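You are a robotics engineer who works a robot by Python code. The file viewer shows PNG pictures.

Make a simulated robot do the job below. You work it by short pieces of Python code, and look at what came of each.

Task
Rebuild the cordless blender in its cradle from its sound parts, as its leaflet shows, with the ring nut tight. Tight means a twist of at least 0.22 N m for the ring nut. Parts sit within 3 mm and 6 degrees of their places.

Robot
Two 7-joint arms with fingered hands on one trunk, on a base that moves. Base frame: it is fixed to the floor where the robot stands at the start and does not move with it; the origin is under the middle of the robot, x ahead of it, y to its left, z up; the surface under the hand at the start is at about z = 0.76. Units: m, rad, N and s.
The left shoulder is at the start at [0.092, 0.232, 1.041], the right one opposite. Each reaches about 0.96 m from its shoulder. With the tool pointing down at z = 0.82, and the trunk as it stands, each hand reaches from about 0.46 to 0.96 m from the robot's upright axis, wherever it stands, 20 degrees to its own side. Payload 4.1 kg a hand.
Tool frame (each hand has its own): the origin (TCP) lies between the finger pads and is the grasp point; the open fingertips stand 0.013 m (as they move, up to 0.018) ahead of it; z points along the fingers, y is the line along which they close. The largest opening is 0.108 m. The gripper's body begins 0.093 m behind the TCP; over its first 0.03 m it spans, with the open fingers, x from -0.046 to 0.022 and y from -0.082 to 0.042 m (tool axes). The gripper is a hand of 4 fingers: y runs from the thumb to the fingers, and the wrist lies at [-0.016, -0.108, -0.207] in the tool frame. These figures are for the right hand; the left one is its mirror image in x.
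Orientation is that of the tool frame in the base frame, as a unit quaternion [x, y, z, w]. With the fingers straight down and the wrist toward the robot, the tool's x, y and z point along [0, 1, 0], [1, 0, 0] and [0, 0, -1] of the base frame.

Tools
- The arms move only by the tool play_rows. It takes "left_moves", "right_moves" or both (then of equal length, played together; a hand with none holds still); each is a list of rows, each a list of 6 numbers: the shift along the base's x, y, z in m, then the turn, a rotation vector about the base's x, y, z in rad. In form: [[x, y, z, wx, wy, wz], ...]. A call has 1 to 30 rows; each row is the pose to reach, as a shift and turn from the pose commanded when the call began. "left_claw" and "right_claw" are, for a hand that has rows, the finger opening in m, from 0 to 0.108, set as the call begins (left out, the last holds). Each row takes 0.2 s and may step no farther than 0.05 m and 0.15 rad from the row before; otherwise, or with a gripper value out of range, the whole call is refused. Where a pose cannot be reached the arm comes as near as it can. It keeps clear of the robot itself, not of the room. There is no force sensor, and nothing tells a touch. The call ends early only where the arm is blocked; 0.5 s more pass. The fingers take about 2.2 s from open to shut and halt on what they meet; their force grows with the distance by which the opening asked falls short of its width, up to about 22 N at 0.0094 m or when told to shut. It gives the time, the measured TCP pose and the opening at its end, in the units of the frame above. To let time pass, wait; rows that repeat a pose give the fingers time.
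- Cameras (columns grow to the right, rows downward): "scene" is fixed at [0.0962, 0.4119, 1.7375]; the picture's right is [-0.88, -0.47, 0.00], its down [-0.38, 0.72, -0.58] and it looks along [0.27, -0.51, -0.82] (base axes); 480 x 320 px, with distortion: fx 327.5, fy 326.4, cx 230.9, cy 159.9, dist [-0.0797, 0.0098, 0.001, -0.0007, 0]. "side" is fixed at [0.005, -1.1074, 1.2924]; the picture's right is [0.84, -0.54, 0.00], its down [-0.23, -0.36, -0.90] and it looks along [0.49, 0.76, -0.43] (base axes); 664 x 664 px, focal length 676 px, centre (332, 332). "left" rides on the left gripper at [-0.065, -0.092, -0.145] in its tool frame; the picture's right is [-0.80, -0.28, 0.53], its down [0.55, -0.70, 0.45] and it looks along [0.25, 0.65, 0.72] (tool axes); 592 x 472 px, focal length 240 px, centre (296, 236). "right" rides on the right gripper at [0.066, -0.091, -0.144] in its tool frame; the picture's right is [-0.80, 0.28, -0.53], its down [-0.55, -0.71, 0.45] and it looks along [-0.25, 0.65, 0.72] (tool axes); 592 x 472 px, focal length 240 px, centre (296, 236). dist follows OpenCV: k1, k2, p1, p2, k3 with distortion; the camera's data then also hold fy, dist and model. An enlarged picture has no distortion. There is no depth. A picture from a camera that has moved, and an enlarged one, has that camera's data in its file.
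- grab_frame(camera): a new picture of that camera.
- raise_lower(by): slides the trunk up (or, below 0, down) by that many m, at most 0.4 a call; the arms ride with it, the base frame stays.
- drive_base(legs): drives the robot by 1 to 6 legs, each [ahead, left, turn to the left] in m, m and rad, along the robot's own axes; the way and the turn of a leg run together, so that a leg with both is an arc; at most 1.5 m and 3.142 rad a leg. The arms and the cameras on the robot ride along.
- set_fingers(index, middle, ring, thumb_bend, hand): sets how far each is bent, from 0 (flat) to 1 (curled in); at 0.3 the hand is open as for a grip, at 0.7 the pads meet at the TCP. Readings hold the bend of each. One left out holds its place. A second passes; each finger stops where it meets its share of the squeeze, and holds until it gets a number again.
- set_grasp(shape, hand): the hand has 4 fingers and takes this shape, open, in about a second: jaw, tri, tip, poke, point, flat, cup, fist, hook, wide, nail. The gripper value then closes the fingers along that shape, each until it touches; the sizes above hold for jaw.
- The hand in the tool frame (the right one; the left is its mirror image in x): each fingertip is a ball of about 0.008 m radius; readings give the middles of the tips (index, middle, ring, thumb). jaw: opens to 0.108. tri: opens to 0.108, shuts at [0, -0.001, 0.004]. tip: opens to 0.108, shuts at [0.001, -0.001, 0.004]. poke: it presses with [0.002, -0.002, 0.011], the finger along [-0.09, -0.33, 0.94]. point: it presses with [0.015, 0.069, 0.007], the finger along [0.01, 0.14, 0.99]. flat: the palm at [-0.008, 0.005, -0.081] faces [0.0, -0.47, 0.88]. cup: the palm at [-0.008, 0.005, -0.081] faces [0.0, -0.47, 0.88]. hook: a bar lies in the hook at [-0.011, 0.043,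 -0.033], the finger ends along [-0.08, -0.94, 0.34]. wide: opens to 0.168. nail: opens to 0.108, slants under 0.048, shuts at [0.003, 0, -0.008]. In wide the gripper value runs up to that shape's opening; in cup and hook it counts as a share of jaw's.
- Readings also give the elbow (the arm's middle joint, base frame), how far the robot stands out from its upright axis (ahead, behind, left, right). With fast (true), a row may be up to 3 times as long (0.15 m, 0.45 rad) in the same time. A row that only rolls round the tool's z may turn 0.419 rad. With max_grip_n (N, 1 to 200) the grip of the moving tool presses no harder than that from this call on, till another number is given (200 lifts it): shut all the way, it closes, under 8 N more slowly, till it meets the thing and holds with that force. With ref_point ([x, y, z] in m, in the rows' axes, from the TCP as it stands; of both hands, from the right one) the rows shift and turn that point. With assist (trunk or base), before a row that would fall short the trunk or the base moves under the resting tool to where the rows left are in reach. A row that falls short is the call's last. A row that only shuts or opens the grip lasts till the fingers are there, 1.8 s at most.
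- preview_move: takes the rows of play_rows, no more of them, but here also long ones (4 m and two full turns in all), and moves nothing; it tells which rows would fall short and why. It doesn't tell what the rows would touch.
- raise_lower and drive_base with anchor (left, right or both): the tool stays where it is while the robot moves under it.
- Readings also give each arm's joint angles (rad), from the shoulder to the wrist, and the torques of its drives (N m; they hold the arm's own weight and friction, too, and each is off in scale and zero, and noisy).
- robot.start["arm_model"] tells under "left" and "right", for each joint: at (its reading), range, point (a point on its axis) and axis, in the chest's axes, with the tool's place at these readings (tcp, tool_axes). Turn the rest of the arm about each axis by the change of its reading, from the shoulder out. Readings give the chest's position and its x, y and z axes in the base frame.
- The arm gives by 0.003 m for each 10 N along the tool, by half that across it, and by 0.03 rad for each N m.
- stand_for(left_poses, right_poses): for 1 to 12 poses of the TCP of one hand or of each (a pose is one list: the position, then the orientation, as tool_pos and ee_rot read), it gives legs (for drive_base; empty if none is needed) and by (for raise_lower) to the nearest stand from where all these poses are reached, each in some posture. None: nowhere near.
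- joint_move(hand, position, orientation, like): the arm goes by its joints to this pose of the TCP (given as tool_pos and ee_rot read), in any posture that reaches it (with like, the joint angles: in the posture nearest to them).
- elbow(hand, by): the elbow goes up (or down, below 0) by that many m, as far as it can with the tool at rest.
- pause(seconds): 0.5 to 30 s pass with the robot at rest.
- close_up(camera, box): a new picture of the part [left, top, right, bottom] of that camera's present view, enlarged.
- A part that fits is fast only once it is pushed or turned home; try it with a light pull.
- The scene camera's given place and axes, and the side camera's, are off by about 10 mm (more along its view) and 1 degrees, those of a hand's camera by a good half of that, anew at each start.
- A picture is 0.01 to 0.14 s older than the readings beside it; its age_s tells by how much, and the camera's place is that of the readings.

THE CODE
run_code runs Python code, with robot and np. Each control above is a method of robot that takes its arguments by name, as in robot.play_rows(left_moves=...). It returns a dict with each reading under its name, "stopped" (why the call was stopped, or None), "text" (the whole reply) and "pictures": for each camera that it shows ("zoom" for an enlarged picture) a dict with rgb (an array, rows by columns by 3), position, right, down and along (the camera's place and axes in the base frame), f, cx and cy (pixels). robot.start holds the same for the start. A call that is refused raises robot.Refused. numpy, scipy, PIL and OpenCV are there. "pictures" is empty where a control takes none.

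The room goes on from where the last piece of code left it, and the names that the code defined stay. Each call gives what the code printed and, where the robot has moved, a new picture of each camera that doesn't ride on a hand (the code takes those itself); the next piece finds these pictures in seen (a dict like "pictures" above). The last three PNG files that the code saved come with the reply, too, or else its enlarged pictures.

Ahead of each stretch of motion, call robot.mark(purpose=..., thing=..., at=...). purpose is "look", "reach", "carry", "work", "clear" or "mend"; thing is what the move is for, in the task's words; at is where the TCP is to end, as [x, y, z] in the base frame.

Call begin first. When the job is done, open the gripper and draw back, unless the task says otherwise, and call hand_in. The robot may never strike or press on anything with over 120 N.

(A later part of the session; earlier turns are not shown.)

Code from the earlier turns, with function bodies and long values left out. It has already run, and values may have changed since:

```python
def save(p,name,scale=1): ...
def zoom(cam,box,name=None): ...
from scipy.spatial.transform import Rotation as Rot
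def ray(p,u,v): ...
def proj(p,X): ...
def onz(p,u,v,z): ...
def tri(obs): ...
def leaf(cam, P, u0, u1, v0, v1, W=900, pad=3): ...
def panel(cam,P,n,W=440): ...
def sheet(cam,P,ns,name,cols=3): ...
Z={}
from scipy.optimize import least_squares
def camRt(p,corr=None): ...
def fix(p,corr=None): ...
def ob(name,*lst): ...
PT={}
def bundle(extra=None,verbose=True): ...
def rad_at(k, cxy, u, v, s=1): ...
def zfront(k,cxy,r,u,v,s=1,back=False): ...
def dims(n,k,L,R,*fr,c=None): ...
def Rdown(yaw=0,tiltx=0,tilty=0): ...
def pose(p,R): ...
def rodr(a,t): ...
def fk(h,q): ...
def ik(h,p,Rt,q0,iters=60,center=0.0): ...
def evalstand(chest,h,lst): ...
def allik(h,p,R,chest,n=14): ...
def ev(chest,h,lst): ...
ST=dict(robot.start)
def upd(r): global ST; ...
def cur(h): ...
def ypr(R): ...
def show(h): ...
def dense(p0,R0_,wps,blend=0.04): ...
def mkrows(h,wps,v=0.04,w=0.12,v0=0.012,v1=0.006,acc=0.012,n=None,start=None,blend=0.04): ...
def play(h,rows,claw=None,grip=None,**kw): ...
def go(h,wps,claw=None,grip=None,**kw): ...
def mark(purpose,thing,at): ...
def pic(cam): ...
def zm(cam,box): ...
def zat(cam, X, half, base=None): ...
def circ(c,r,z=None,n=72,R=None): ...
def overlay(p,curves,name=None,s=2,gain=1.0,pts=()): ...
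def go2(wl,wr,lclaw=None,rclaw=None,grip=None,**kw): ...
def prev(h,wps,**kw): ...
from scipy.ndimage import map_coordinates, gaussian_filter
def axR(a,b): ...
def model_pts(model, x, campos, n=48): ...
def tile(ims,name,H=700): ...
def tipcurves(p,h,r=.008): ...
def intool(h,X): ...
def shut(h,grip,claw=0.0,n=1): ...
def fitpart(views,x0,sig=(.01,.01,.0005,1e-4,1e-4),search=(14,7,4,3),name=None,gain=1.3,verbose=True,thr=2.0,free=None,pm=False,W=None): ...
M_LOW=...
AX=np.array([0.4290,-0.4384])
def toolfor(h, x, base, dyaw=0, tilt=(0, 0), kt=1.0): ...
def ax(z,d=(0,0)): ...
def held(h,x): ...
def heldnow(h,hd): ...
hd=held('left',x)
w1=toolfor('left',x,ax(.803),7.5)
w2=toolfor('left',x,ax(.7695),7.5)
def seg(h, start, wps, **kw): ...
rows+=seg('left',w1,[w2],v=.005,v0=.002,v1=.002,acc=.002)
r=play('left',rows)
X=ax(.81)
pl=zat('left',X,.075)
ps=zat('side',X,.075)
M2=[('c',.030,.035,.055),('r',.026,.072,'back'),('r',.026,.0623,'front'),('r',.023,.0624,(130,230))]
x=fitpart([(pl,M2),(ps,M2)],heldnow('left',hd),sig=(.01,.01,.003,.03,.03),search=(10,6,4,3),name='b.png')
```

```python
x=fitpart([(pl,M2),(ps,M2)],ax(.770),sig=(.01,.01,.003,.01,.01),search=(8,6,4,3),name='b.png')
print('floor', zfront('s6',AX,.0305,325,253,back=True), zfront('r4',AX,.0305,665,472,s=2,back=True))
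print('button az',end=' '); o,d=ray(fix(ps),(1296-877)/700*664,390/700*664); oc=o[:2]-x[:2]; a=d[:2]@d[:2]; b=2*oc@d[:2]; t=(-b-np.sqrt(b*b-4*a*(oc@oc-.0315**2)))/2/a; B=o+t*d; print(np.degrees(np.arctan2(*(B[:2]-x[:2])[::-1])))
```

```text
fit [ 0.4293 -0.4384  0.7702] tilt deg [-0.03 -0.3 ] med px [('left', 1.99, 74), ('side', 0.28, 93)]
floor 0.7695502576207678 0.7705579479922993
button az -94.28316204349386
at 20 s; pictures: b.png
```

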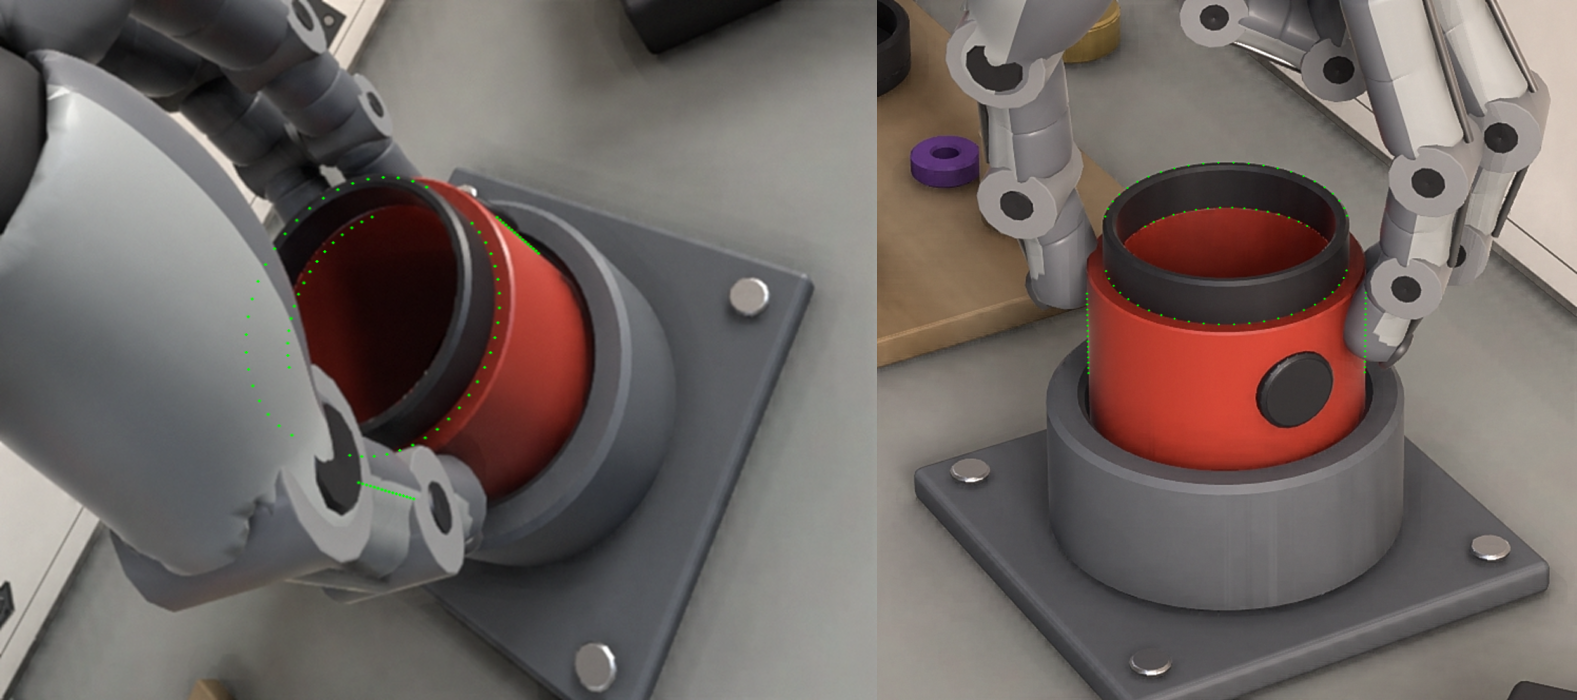

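```python
im=overlay(pl,[circ(ax(.8),.0375),circ(ax(.77),.039),(circ(ax(.842),.026),1),(circ(ax(.8323),.030),1)],'a.png',pts=[PT['scrA'],PT['scrB']],gain=1.3)
pl2=zat('left',X,.075)
overlay(pl2,[circ(ax(.8),.0375),circ(ax(.77),.039),(circ(ax(.842),.026),1),(circ(ax(.8323),.030),1)],'b.png',pts=[PT['scrA'],PT['scrB']],gain=1.3)
print(pl['position'],pl2['position'],pl['along'],pl2['along'],pl['age_s'])
r=robot.grab_frame(camera='side'); print(r['text'])
```

```text
[ 0.3139 -0.4357  0.9697] [ 0.3139 -0.4357  0.9697] [ 0.6805 -0.2103 -0.7018] [ 0.6805 -0.2103 -0.7018] 0.031
taken
at 20 s; pictures: a.png, b.png
```

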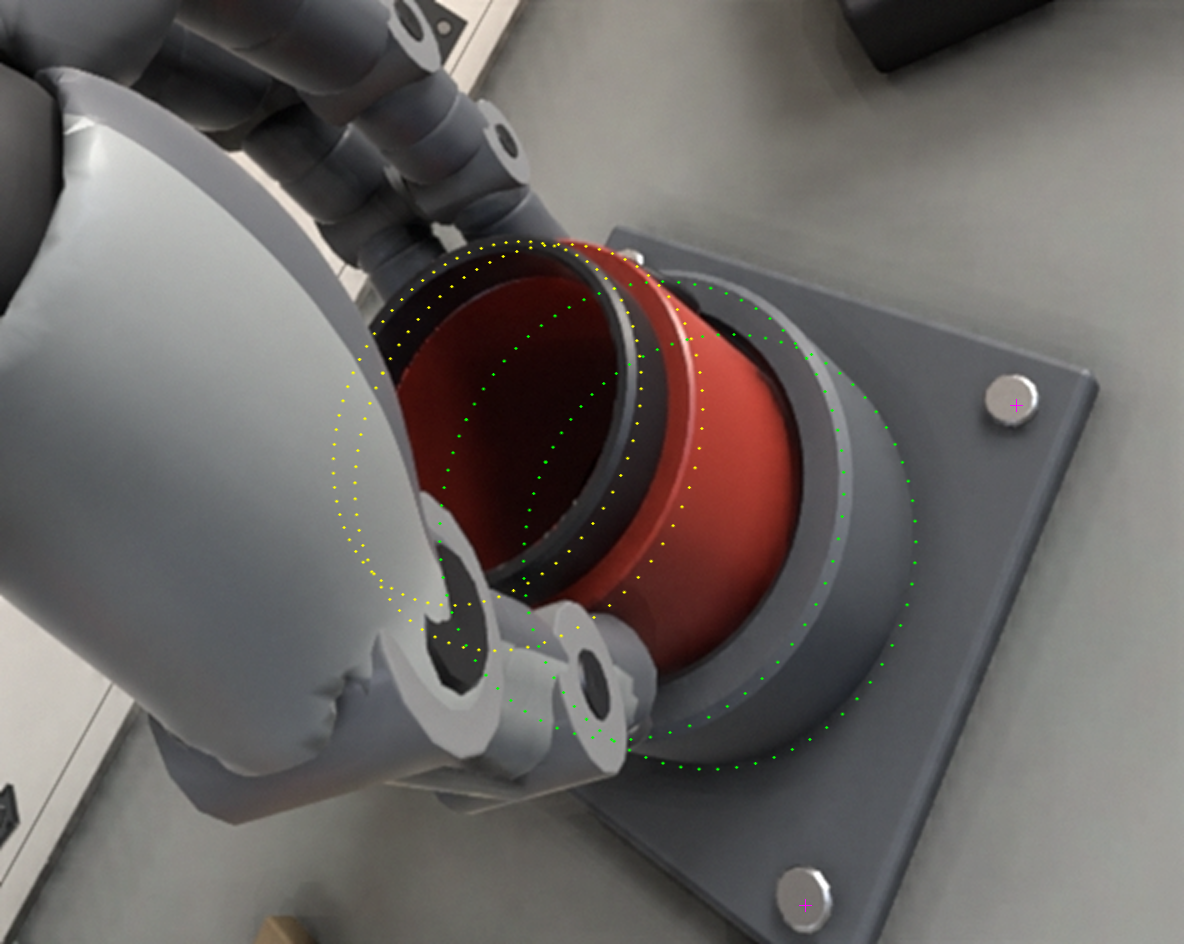

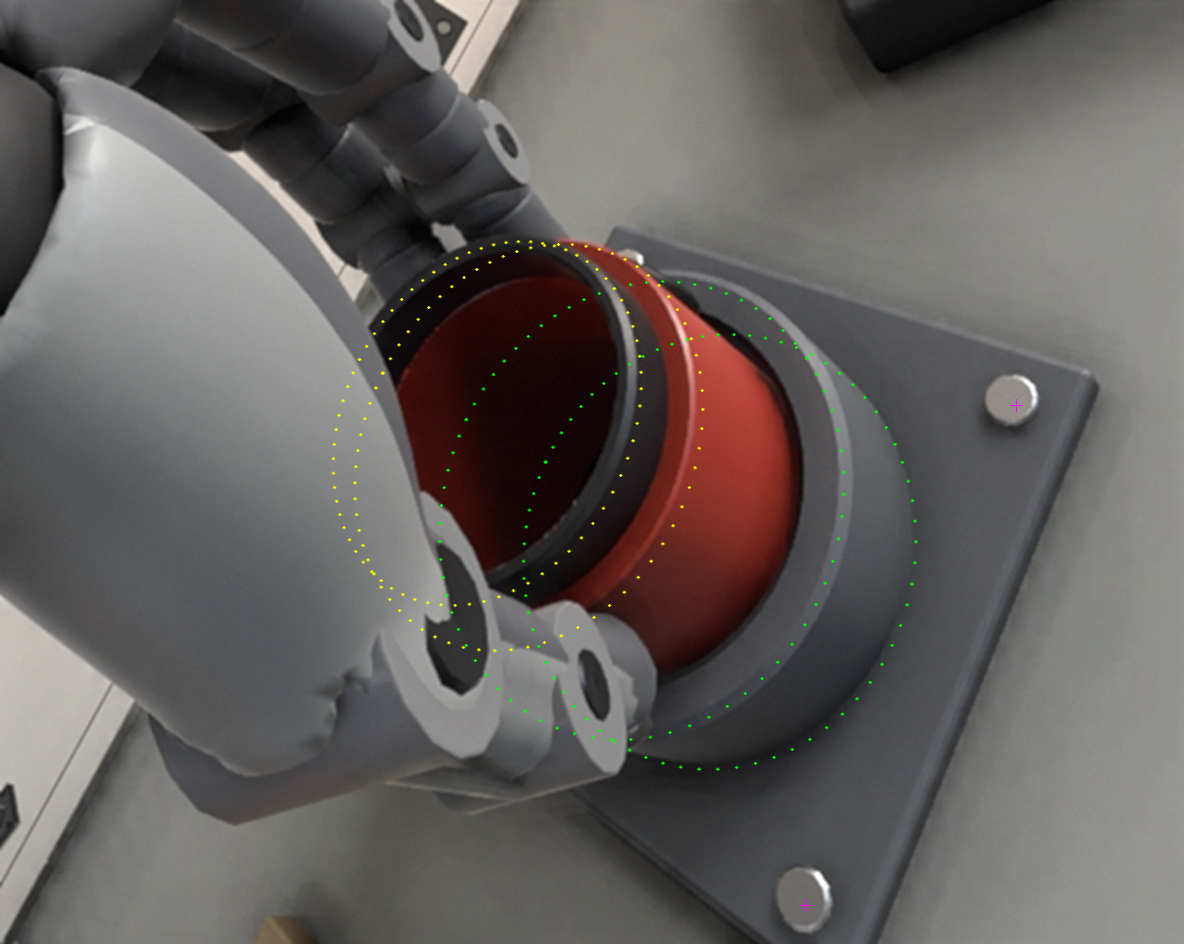

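```python
TZ=0.7617
def leave(h,wps,claw,wait=2,grip=None,**kw):
    rows=[[0]*6]*wait+mkrows(h,wps,**kw)
    if len(rows)>30: raise Exception('too many rows %d'%len(rows))
    r=play(h,rows,claw,grip); show(h); return r
p_,R_=cur('left'); R=Rdown(-25); bt=np.array([PT['batt'][0],PT['batt'][1],TZ])
g=bt+[0,0,.080-.006+.0045]-0.002*R[:,0]
mark('reach','battery',g)
r=leave('left',[(p_+[0,0,.09],R_,.04),((.50,-.28,.985),Rdown(-35),.08),(g+[0,-.02,.09],R,.05),(g+[0,0,.03],R)],.078,v0=.006)
M_BAT=[('c',.0225,.005,.075),('r',.0225,0,'front'),('r',.022,.080,'back'),('r',.005,.083,'back')]
X=bt+[0,0,.05]; pl=zat('left',X,.065); ps=zat('side',X,.07); pc=zat('scene',X,.08)
x=fitpart([(pl,M_BAT),(ps,M_BAT),(pc,M_BAT)],bt,sig=(.01,.01,.0005,1e-4,1e-4),search=(10,6,4,3),name='a.png',free=(.0004,.001),pm=True)
ph=zat('side',ax(.82),.07); xh=fitpart([(ph,M2)],ax(.770),sig=(.001,.001,.003,1e-3,1e-3),search=(6,4,3),name='b.png')
```

```text
left t 25.8 [0.58   0.0312 0.8704] ypr [-24.91  -0.26  -0.44] w 0.0789 tri q [ 1.09  1.06 -1.06  1.62  1.22 -0.92  0.4 ] elb [0.177, 0.2502, 1.0793]
fit [0.58   0.0306 0.7621] tilt deg [ 0. -0.] med px [('left', 0.67, 132), ('side', 1.11, 122), ('scene', 2.13, 112)]
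[('c', 0.0228, 0.005, 0.075), ('r', 0.0223, -0.0007, 'front'), ('r', 0.0224, 0.0806, 'back'), ('r', 0.0056, 0.0845, 'back')]
fit [ 0.4288 -0.4385  0.7704] tilt deg [-0.01 -0.01] med px [('side', 0.49, 96)]
at 26 s; pictures: scene, side, a.png, b.png
```

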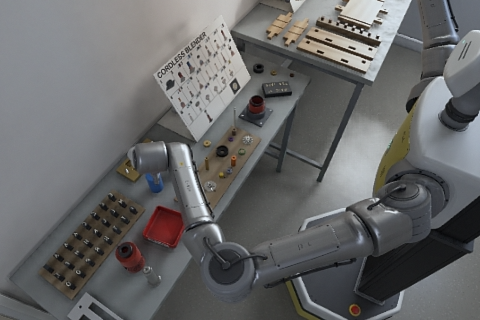

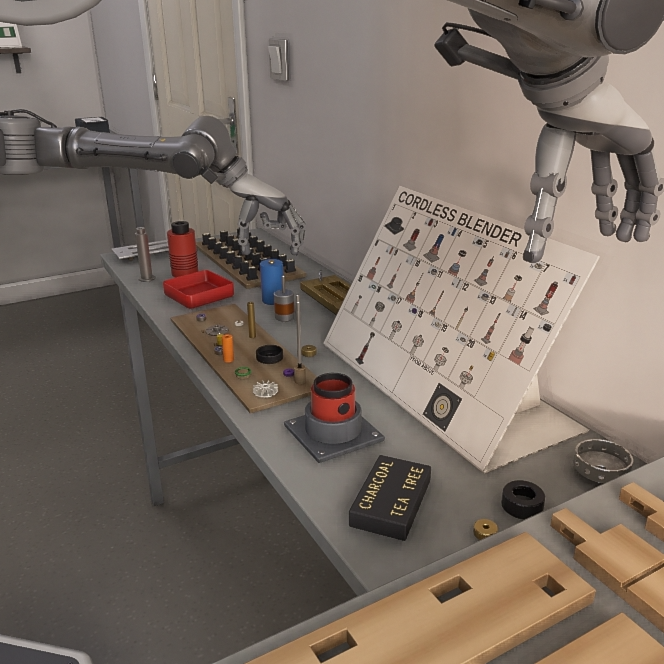

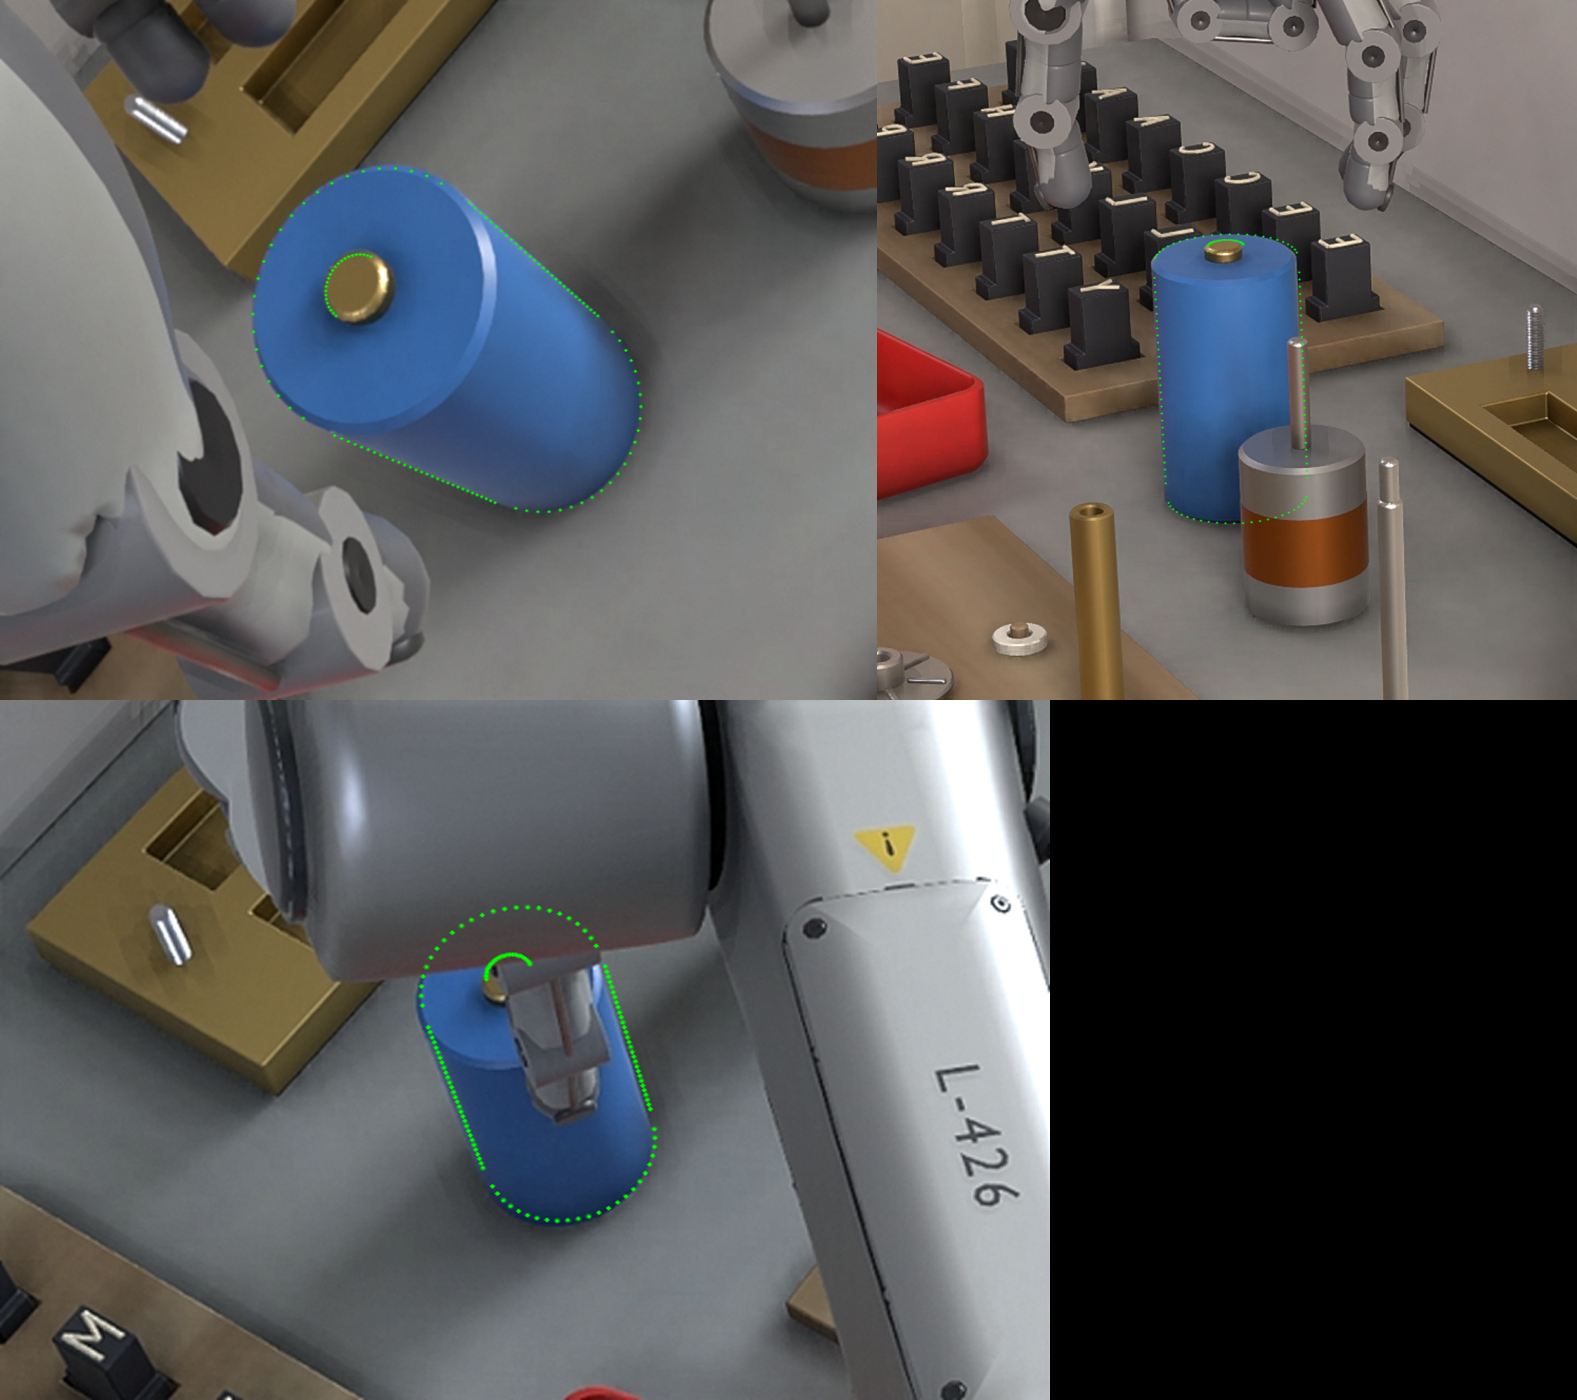

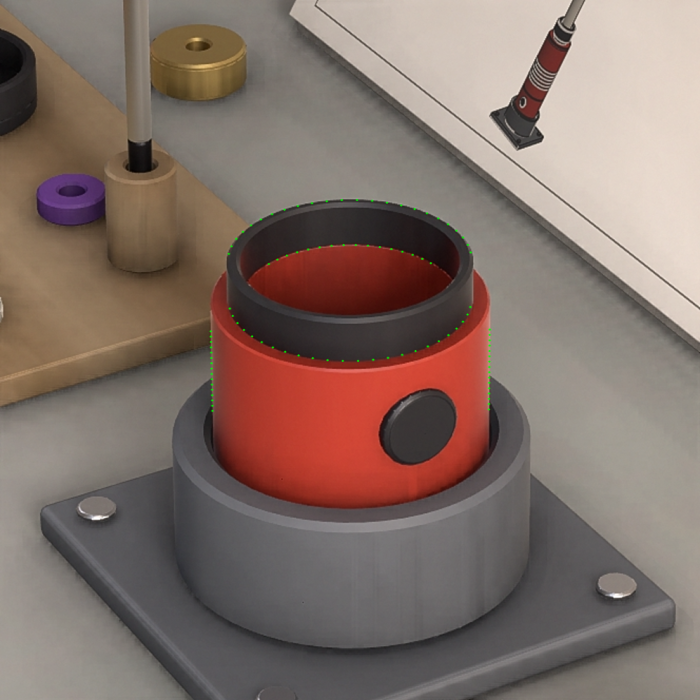

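```python
bt=np.array([0.5800,0.0310,TZ]); g=np.array([bt[0],bt[1],.8395])-0.002*R[:,0]
r=go('left',[(g,R)],v=.02,claw=.068)
r=shut('left',15)
X=bt+[0,0,.05]; pl=zat('left',X,.065); ps=zat('side',X,.07)
M_BAT=[('c',.0225,.005,.06),('r',.0223,0,'front'),('r',.0222,.0806,'back'),('r',.0056,.0845,'back')]
x=fitpart([(pl,M_BAT),(ps,M_BAT)],bt,sig=(.01,.01,.001,.02,.02),search=(10,6,4,3),name='a.png'); print(intool('left',x))
```

```text
left t 26.8 [0.5779 0.0287 0.8378] ypr [-24.91   0.07   0.32] w 0.0666 tri q [ 1.05  1.03 -1.08  1.61  1.16 -0.89  0.42] elb [0.1752, 0.2451, 1.0626]
left t 28.7 [0.5779 0.0287 0.8378] ypr [-24.91   0.07   0.32] w 0.0397 tri q [ 1.05  1.03 -1.08  1.61  1.16 -0.89  0.42] elb [0.1752, 0.2451, 1.0626]
[[-0.0087, 0.0251, 0.0042], [0.0085, 0.0271, 0.0042], [0.0271, -0.0069, -0.0647], [0.0018, -0.0281, 0.0032]] [0.57, 0.56, 0.98, 0.55]
fit [0.5791 0.0302 0.7625] tilt deg [-0.14 -0.18] med px [('left', 0.55, 116), ('side', 1.88, 123)]
[0.0014 0.0006 0.0753]
at 29 s; pictures: scene, side, a.png
```

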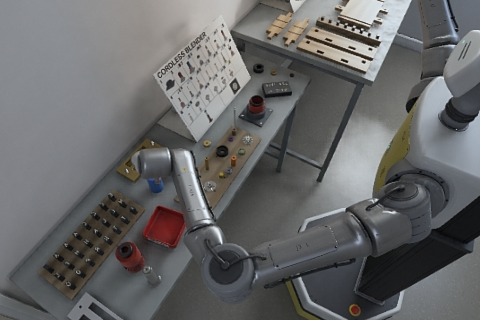

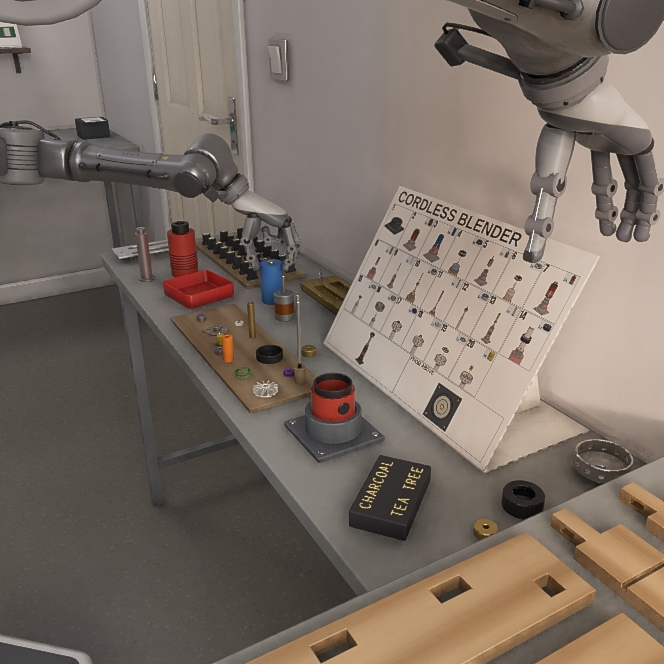

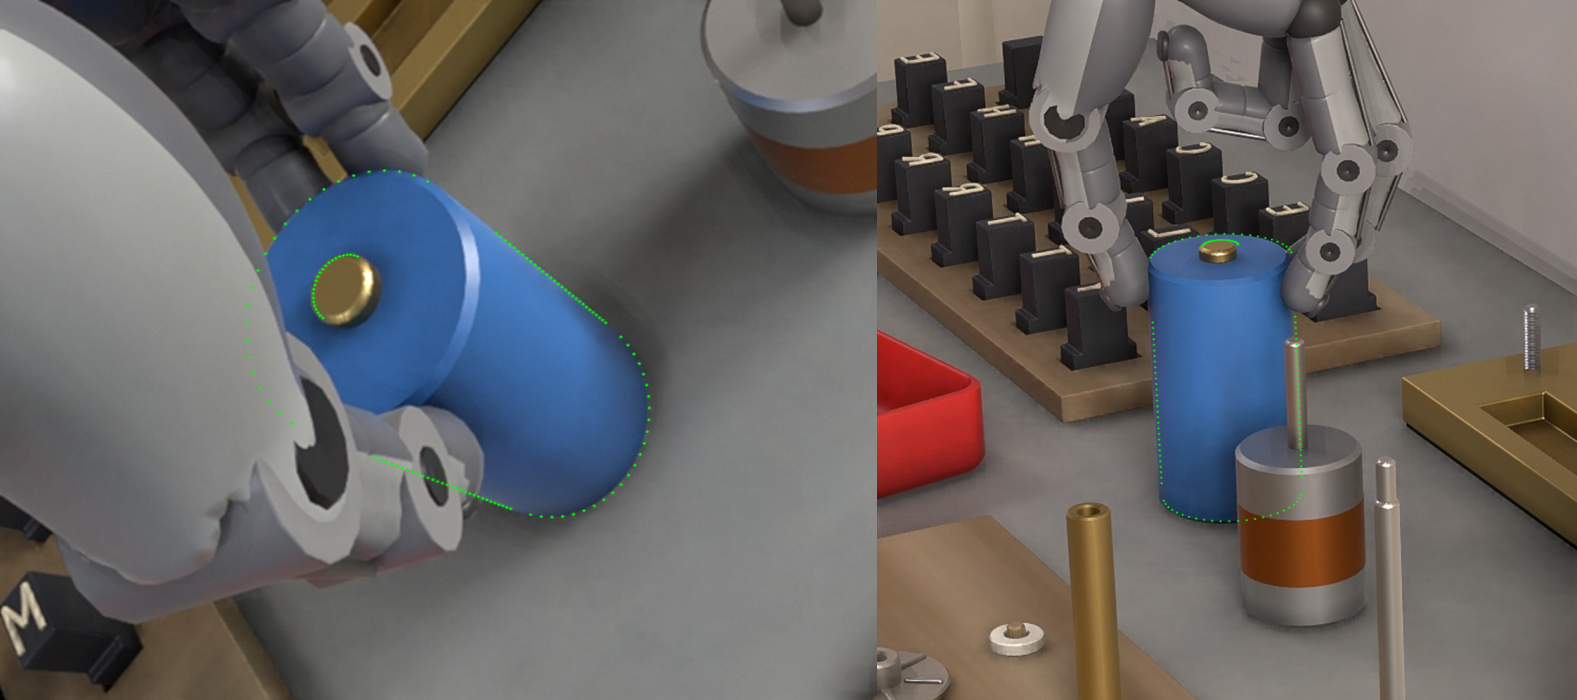

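```python
def rd(h): return np.array(ST[h+'_tool_pos'],float),Rot.from_quat(ST[h+'_ee_rot']).as_matrix()
CMD={h:rd(h) for h in('left','right')}; LOG={'left':[],'right':[]}
def play(h,rows,claw=None,grip=None,**kw):
    a={h+'_moves':[[float(x) for x in r] for r in rows]}
    if claw is not None: a[h+'_claw']=float(claw)
    if grip is not None: a['max_grip_n']=float(grip)
    r=upd(robot.play_rows(**a,**kw)); l=np.array(rows[-1],float)
    CMD[h]=(CMD[h][0]+l[:3],Rot.from_rotvec(l[3:]).as_matrix()@CMD[h][1])
    p,R=rd(h); e=np.r_[p-CMD[h][0],Rot.from_matrix(R@CMD[h][1].T).as_rotvec()]; LOG[h].append(e)
    print('  read-cmd mm',np.round(e[:3]*1e3,1),'mrad',np.round(e[3:]*1e3,1))
    return r
hd=held('left',x); R=Rdown(-47)
tgt=ax(.8465)-R@hd[0]; p_,R_=cur('left')
mark('carry','battery',tgt-[0,0,.07])
r=go('left',[(p_+[0,0,.12],R_,.05),((0.52,-0.2,1.02),Rdown(-35),.06),((tgt[0]+.005,tgt[1]+.02,1.015),Rdown(-45),.05),(tgt+[0,0,.03],R,.02),(tgt,R)],v=.04)
X=ax(.865); pl=zat('left',X,.07); ps=zat('side',X,.075)
M_SP=[('c',.030,.035,.058),('r',.026,.072,(-100,100)),('r',.026,.0623,'front'),('r',.030,.0615,'front')]
def regcam(p,model,x,search=(10,6,4,3),name=None):
    # shift a hand camera's place so that a part of known pose fits
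    q=fix(p); d=np.array(x[:3])+[0,0,np.mean([it[2] for it in model])]-q['position']
    y=fitpart([(p,model)],x,sig=(.0015,.0015,.0015,1e-5,1e-5),search=search,name=name,verbose=False)
    dd=y[:3]-np.array(x[:3]); p['position']=np.array(p['position'])-dd; print('  cam shift mm',np.round(-dd*1e3,2)); return p
xh=np.r_[0.4288,-0.4385,0.7702,0,0]
regcam(pl,M_SP+[('c',.039,.005,.027),('r',.039,0,'front')],xh,name='b.png')
x=fitpart([(pl,M_BAT),(ps,M_BAT)],heldnow('left',hd),sig=(.01,.01,.002,.03,.03),search=(14,8,4,3),name='a.png'); print(intool('left',x))
```

```text
read-cmd mm [1.3 0.6 0.7] mrad [-1.5  3.7  1.2]
left t 33.9 [ 0.4288 -0.4383  0.9225] ypr [-46.93   0.08  -0.21] w 0.0384 tri q [ 1.42  0.37 -1.23  1.74  0.96 -1.18  0.9 ] elb [0.29, -0.0104, 1.0894]
  cam shift mm [-0.33  0.17  0.24]
fit [ 0.4307 -0.4381  0.8457] tilt deg [0.63 0.41] med px [('left', 0.4, 122), ('side', 0.6, 130)]
[0.0018 0.0013 0.0768]
at 34 s; pictures: scene, side, b.png, a.png
```

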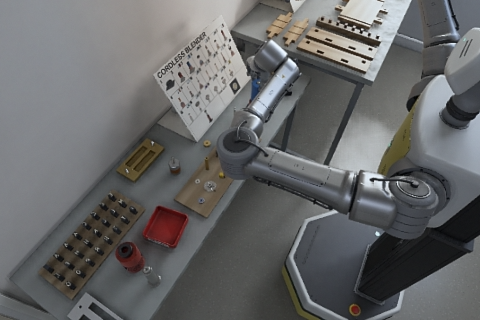

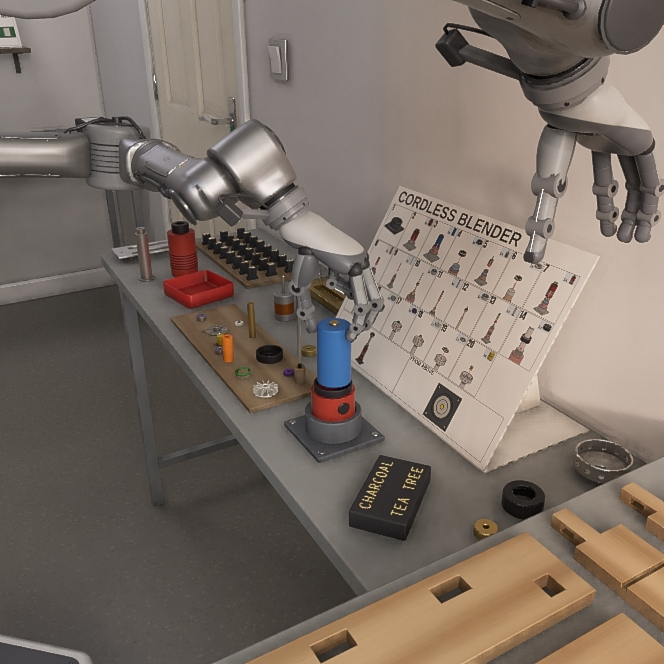

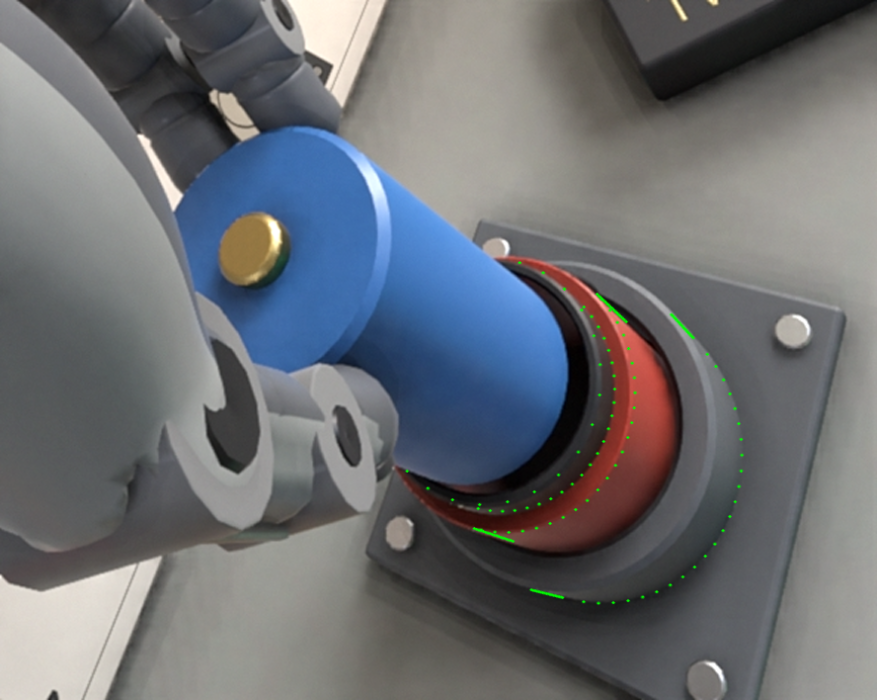

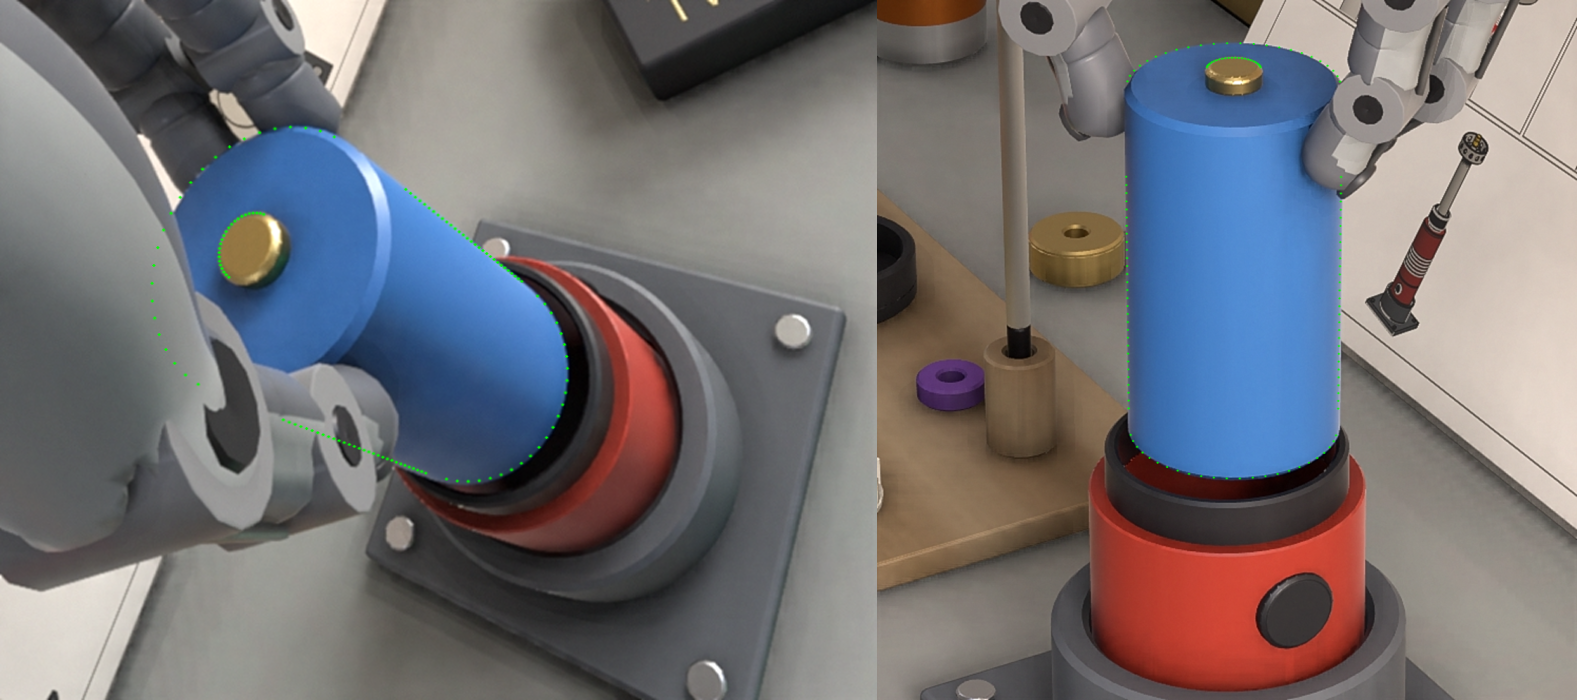

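```python
AX=np.array([0.4288,-0.4385])
def insert(h,x,z0,z1,d=(0,0),v=.008,dyaw=0,kt=1.0,settle=1,tilt=(0,0),slow=0.006,grip=None):
    w1=toolfor(h,x,ax(z0,d),dyaw,tilt,kt); w2=toolfor(h,x,ax(z1,d),dyaw,tilt,kt)
    rows=mkrows(h,[w1],v=.01,w=.05,v0=.005,v1=.004); rows+=[rows[-1]]*settle
    if z0-z1>slow*2:
        wm=toolfor(h,x,ax(z0-slow,d),dyaw,tilt,kt)
        rows+=seg(h,w1,[wm],v=.002,v0=.002,v1=.002,acc=.002); rows+=seg(h,wm,[w2],v=v,v0=.003,v1=.002,acc=.002)
    else: rows+=seg(h,w1,[w2],v=.002,v0=.002,v1=.002,acc=.002)
    r=play(h,rows,grip=grip); show(h); print('  rows',len(rows),'torq',r[h+'_joint torques']); return r
hd=held('left',x)
r=insert('left',x,.845,.7778,v=.012)
X=ax(.84); pl=zat('left',X,.06); ps=zat('side',X,.06)
M_BT=[('c',.0225,.07,.078),('r',.0222,.0806,'back'),('r',.0056,.0845,'back')]
x=fitpart([(ps,M_BT)],ax(.7778),sig=(.0003,.0003,.005,.001,.001),search=(14,8,4,3)); tile([pl['rgb'],overlay(ps,[model_pts(M_BT,x,fix(ps)['position'])[0]])],'a.png')
```

```text
read-cmd mm [-1.7  0.3  1.2] mrad [ 1.7 -0.5 -0.6]
left t 37.8 [ 0.4231 -0.4396  0.8551] ypr [-47.04  -0.08   0.83] w 0.0384 tri q [ 1.34  0.34 -1.32  1.72  0.84 -1.12  0.92] elb [0.2868, -0.0139, 1.0501]
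  rows 17 torq [32.25, 8.58, 6.65, 3.46, -2.23, 1.22, -0.33]
fit [ 0.4286 -0.4384  0.7771] tilt deg [-0.01  0.01] med px [('side', 0.66, 55)]
at 38 s; pictures: scene, side, a.png
```

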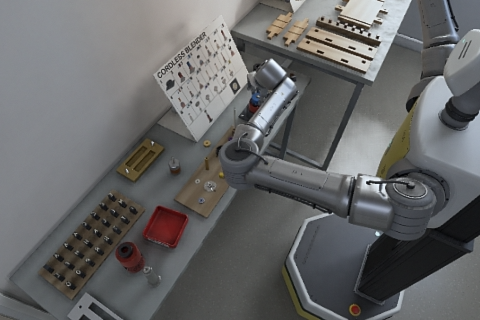

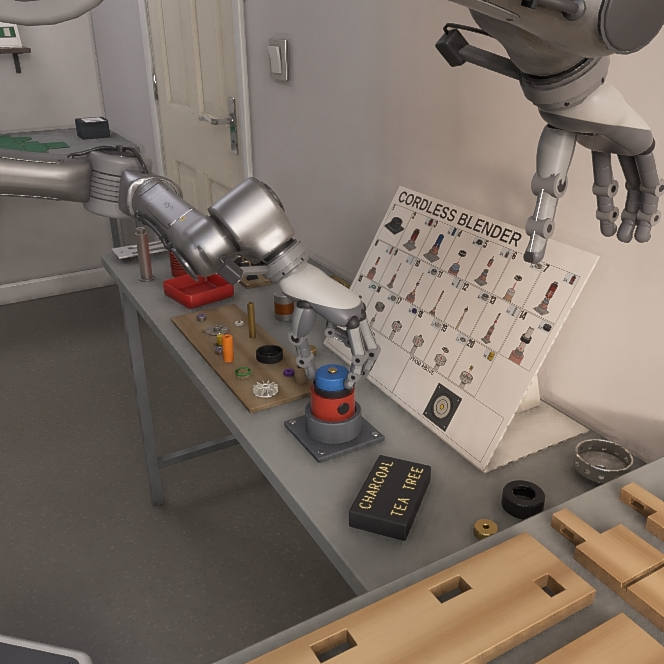

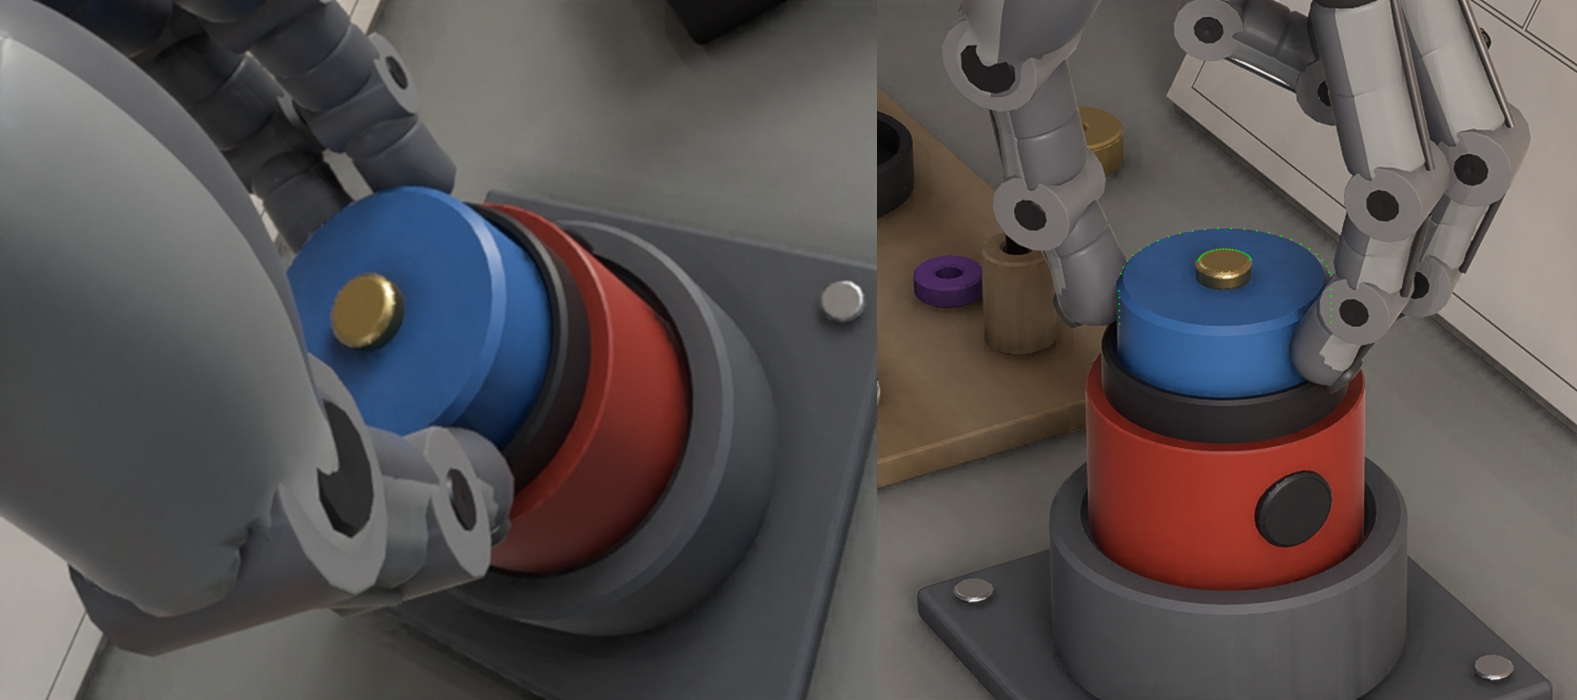

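```python
BZ=0.7680
M_MT=[('c',.0227,.002,.012),('r',.0225,.0135,'back'),('r',.0227,0.0005,'front')]
mt=fitpart([(Z['s2'],M_MT),(Z['c1'],M_MT),(Z['l3'],[('r',.0225,.0135,'back'),('r',.0062,.003,'all')])],[0.452,-0.2015,BZ],sig=(.005,.005,.0005,1e-4,1e-4),search=(8,5,3),free=(.0005,.001),pm=True,name='a.png')
PEG={'m':tri([(fix(Z['l3']),141/2,430/2),(fix(Z['c1']),391/2,380/2)])[0],'c':tri([(fix(Z['l4']),856/2,788/2),(fix(Z['s1']),273,318),(fix(Z['c1']),474/2,602/2)])[0],'b':tri([(fix(Z['l4']),642/2,855/2),(fix(Z['s1']),199,239),(fix(Z['c2']),585/2,318/2)])[0]}
print(PEG)
OB={'shaft':(PT['shaft'][:2],.003,.9148),'stand':(PT['shaft'][:2],.009,.7935),'spacer':(PT['spacer'][:2],.006,.8342),'coup':(PT['coup'][:2],.0086,.8122),'motor':(PT['motor'][:2],.019,.813),'mshaft':(PT['motor'][:2],.003,.846),
 'cap':(PT['cap'][:2],.0065,.7835),'bearA':(PT['bearA'][:2],.0095,.7765),'bearB':(PT['bearB'][:2],.0095,.7765),'blade':(PT['blade'][:2],.02,.771),'washer':(PT['wpeg'][:2],.008,.775),'seal':(PT['seal'][:2],.009,.774),
 'oring':(PT['opeg'][:2],.013,.7772),'fan':(PT['fan'][:2],.019,.778),'mount':(mt[:2],.023,.7815),'brass1':(PT['brass1'][:2],.012,.771),'upper':(PT['upper'][:2],.03,.878),'tube':(PT['tube'][:2],.0125,.877),
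 'pegm':(PEG['m'][:2],.0025,PEG['m'][2]),'pegc':(PEG['c'][:2],.0025,PEG['c'][2]),'pegb':(PEG['b'][:2],.0025,PEG['b'][2])}
def handpts(w,h='left',shape='tri'):
    a=w/2
    ch=[[(.004,-a-.009,.003,.009),(.004,-a-.017,-.017,.012),(.005,-a-.024,-.05,.014),(.005,-.035,-.10,.022)],
        [(-.009,a+.008,.004,.008),(-.01,a+.017,-.012,.010),(-.011,a+.022,-.04,.011),(-.012,.025,-.085,.013)],
        [(.028,.025,-.085,.012),(.028,.025,-.045,.011),(.028,0,-.047,.01),(.027,-.006,-.065,.008)],
        [(-.003,.02,-.1,.022),(-.003,-.06,-.13,.024)],[(.028,.02,-.1,.022),(.028,-.06,-.13,.024)],[(.01,-.06,-.14,.035),(.016,-.108,-.207,.06)],[(-.065,-.092,-.145,.022),(-.02,-.09,-.17,.02)]]
    ch.append([(.009,a+.008,.004,.008),(.009,a+.019,-.012,.010),(.009,a+.026,-.04,.011),(.009,.027,-.088,.013)] if shape=='tri' else [(.009,.027,-.088,.013),(.009,.028,-.045,.011),(.009,0,-.045,.01)])
    P=np.vstack([np.linspace(c[i],c[i+1],8) for c in ch for i in range(len(c)-1)])
    if h=='right': P[:,0]*=-1
    return P
def clear(p,R,w,skip=(),h='left',shape='tri',n=4):
    P=handpts(w,h,shape); X=P[:,:3]@R.T+p; out=[]
    for k,(c,r,zt) in OB.items():
        if k in skip: continue
        dr=np.maximum(np.linalg.norm(X[:,:2]-c,axis=1)-r,0); dz=np.maximum(X[:,2]-zt,0)
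        out.append((round(float((np.hypot(dr,dz)-P[:,3]).min())*1e3),k))
    return sorted(out)[:n]
for yaw in (-70,-60,-54,-47,-35,20): print(yaw,clear(np.r_[mt[:2],BZ+.0135],Rdown(yaw),.062,['mount']),clear(np.r_[mt[:2],BZ+.0135],Rdown(yaw),.042,['mount'],n=1))
```

```text
fit [ 0.4522 -0.201   0.768 ] tilt deg [-0. -0.] med px [('side', 0.22, 64), ('scene', 0.28, 64), ('left', 0.34, 72)]
[('c', 0.0228, 0.002, 0.012), ('r', 0.0226, 0.0134, 'back'), ('r', 0.0226, 0.0003, 'front'), ('r', 0.0062, 0.0031, 'all')]
{'m': array([ 0.4607, -0.1741,  0.7754]), 'c': array([ 0.3932, -0.11  ,  0.7744]), 'b': array([ 0.3961, -0.0478,  0.774 ])}
-70 [(10, 'seal'), (11, 'pegm'), (23, 'spacer'), (30, 'stand')] [(4, 'pegm')]
-60 [(14, 'seal'), (16, 'pegm'), (22, 'coup'), (28, 'brass1')] [(9, 'pegm')]
-54 [(17, 'coup'), (17, 'seal'), (19, 'pegm'), (24, 'brass1')] [(12, 'pegm')]
-47 [(11, 'coup'), (20, 'brass1'), (21, 'seal'), (22, 'pegm')] [(15, 'coup')]
-35 [(1, 'coup'), (14, 'brass1'), (26, 'bearB'), (28, 'pegm')] [(9, 'coup')]
20 [(10, 'oring'), (14, 'brass1'), (15, 'pegm'), (23, 'coup')] [(7, 'pegm')]
at 38 s; pictures: a.png
```

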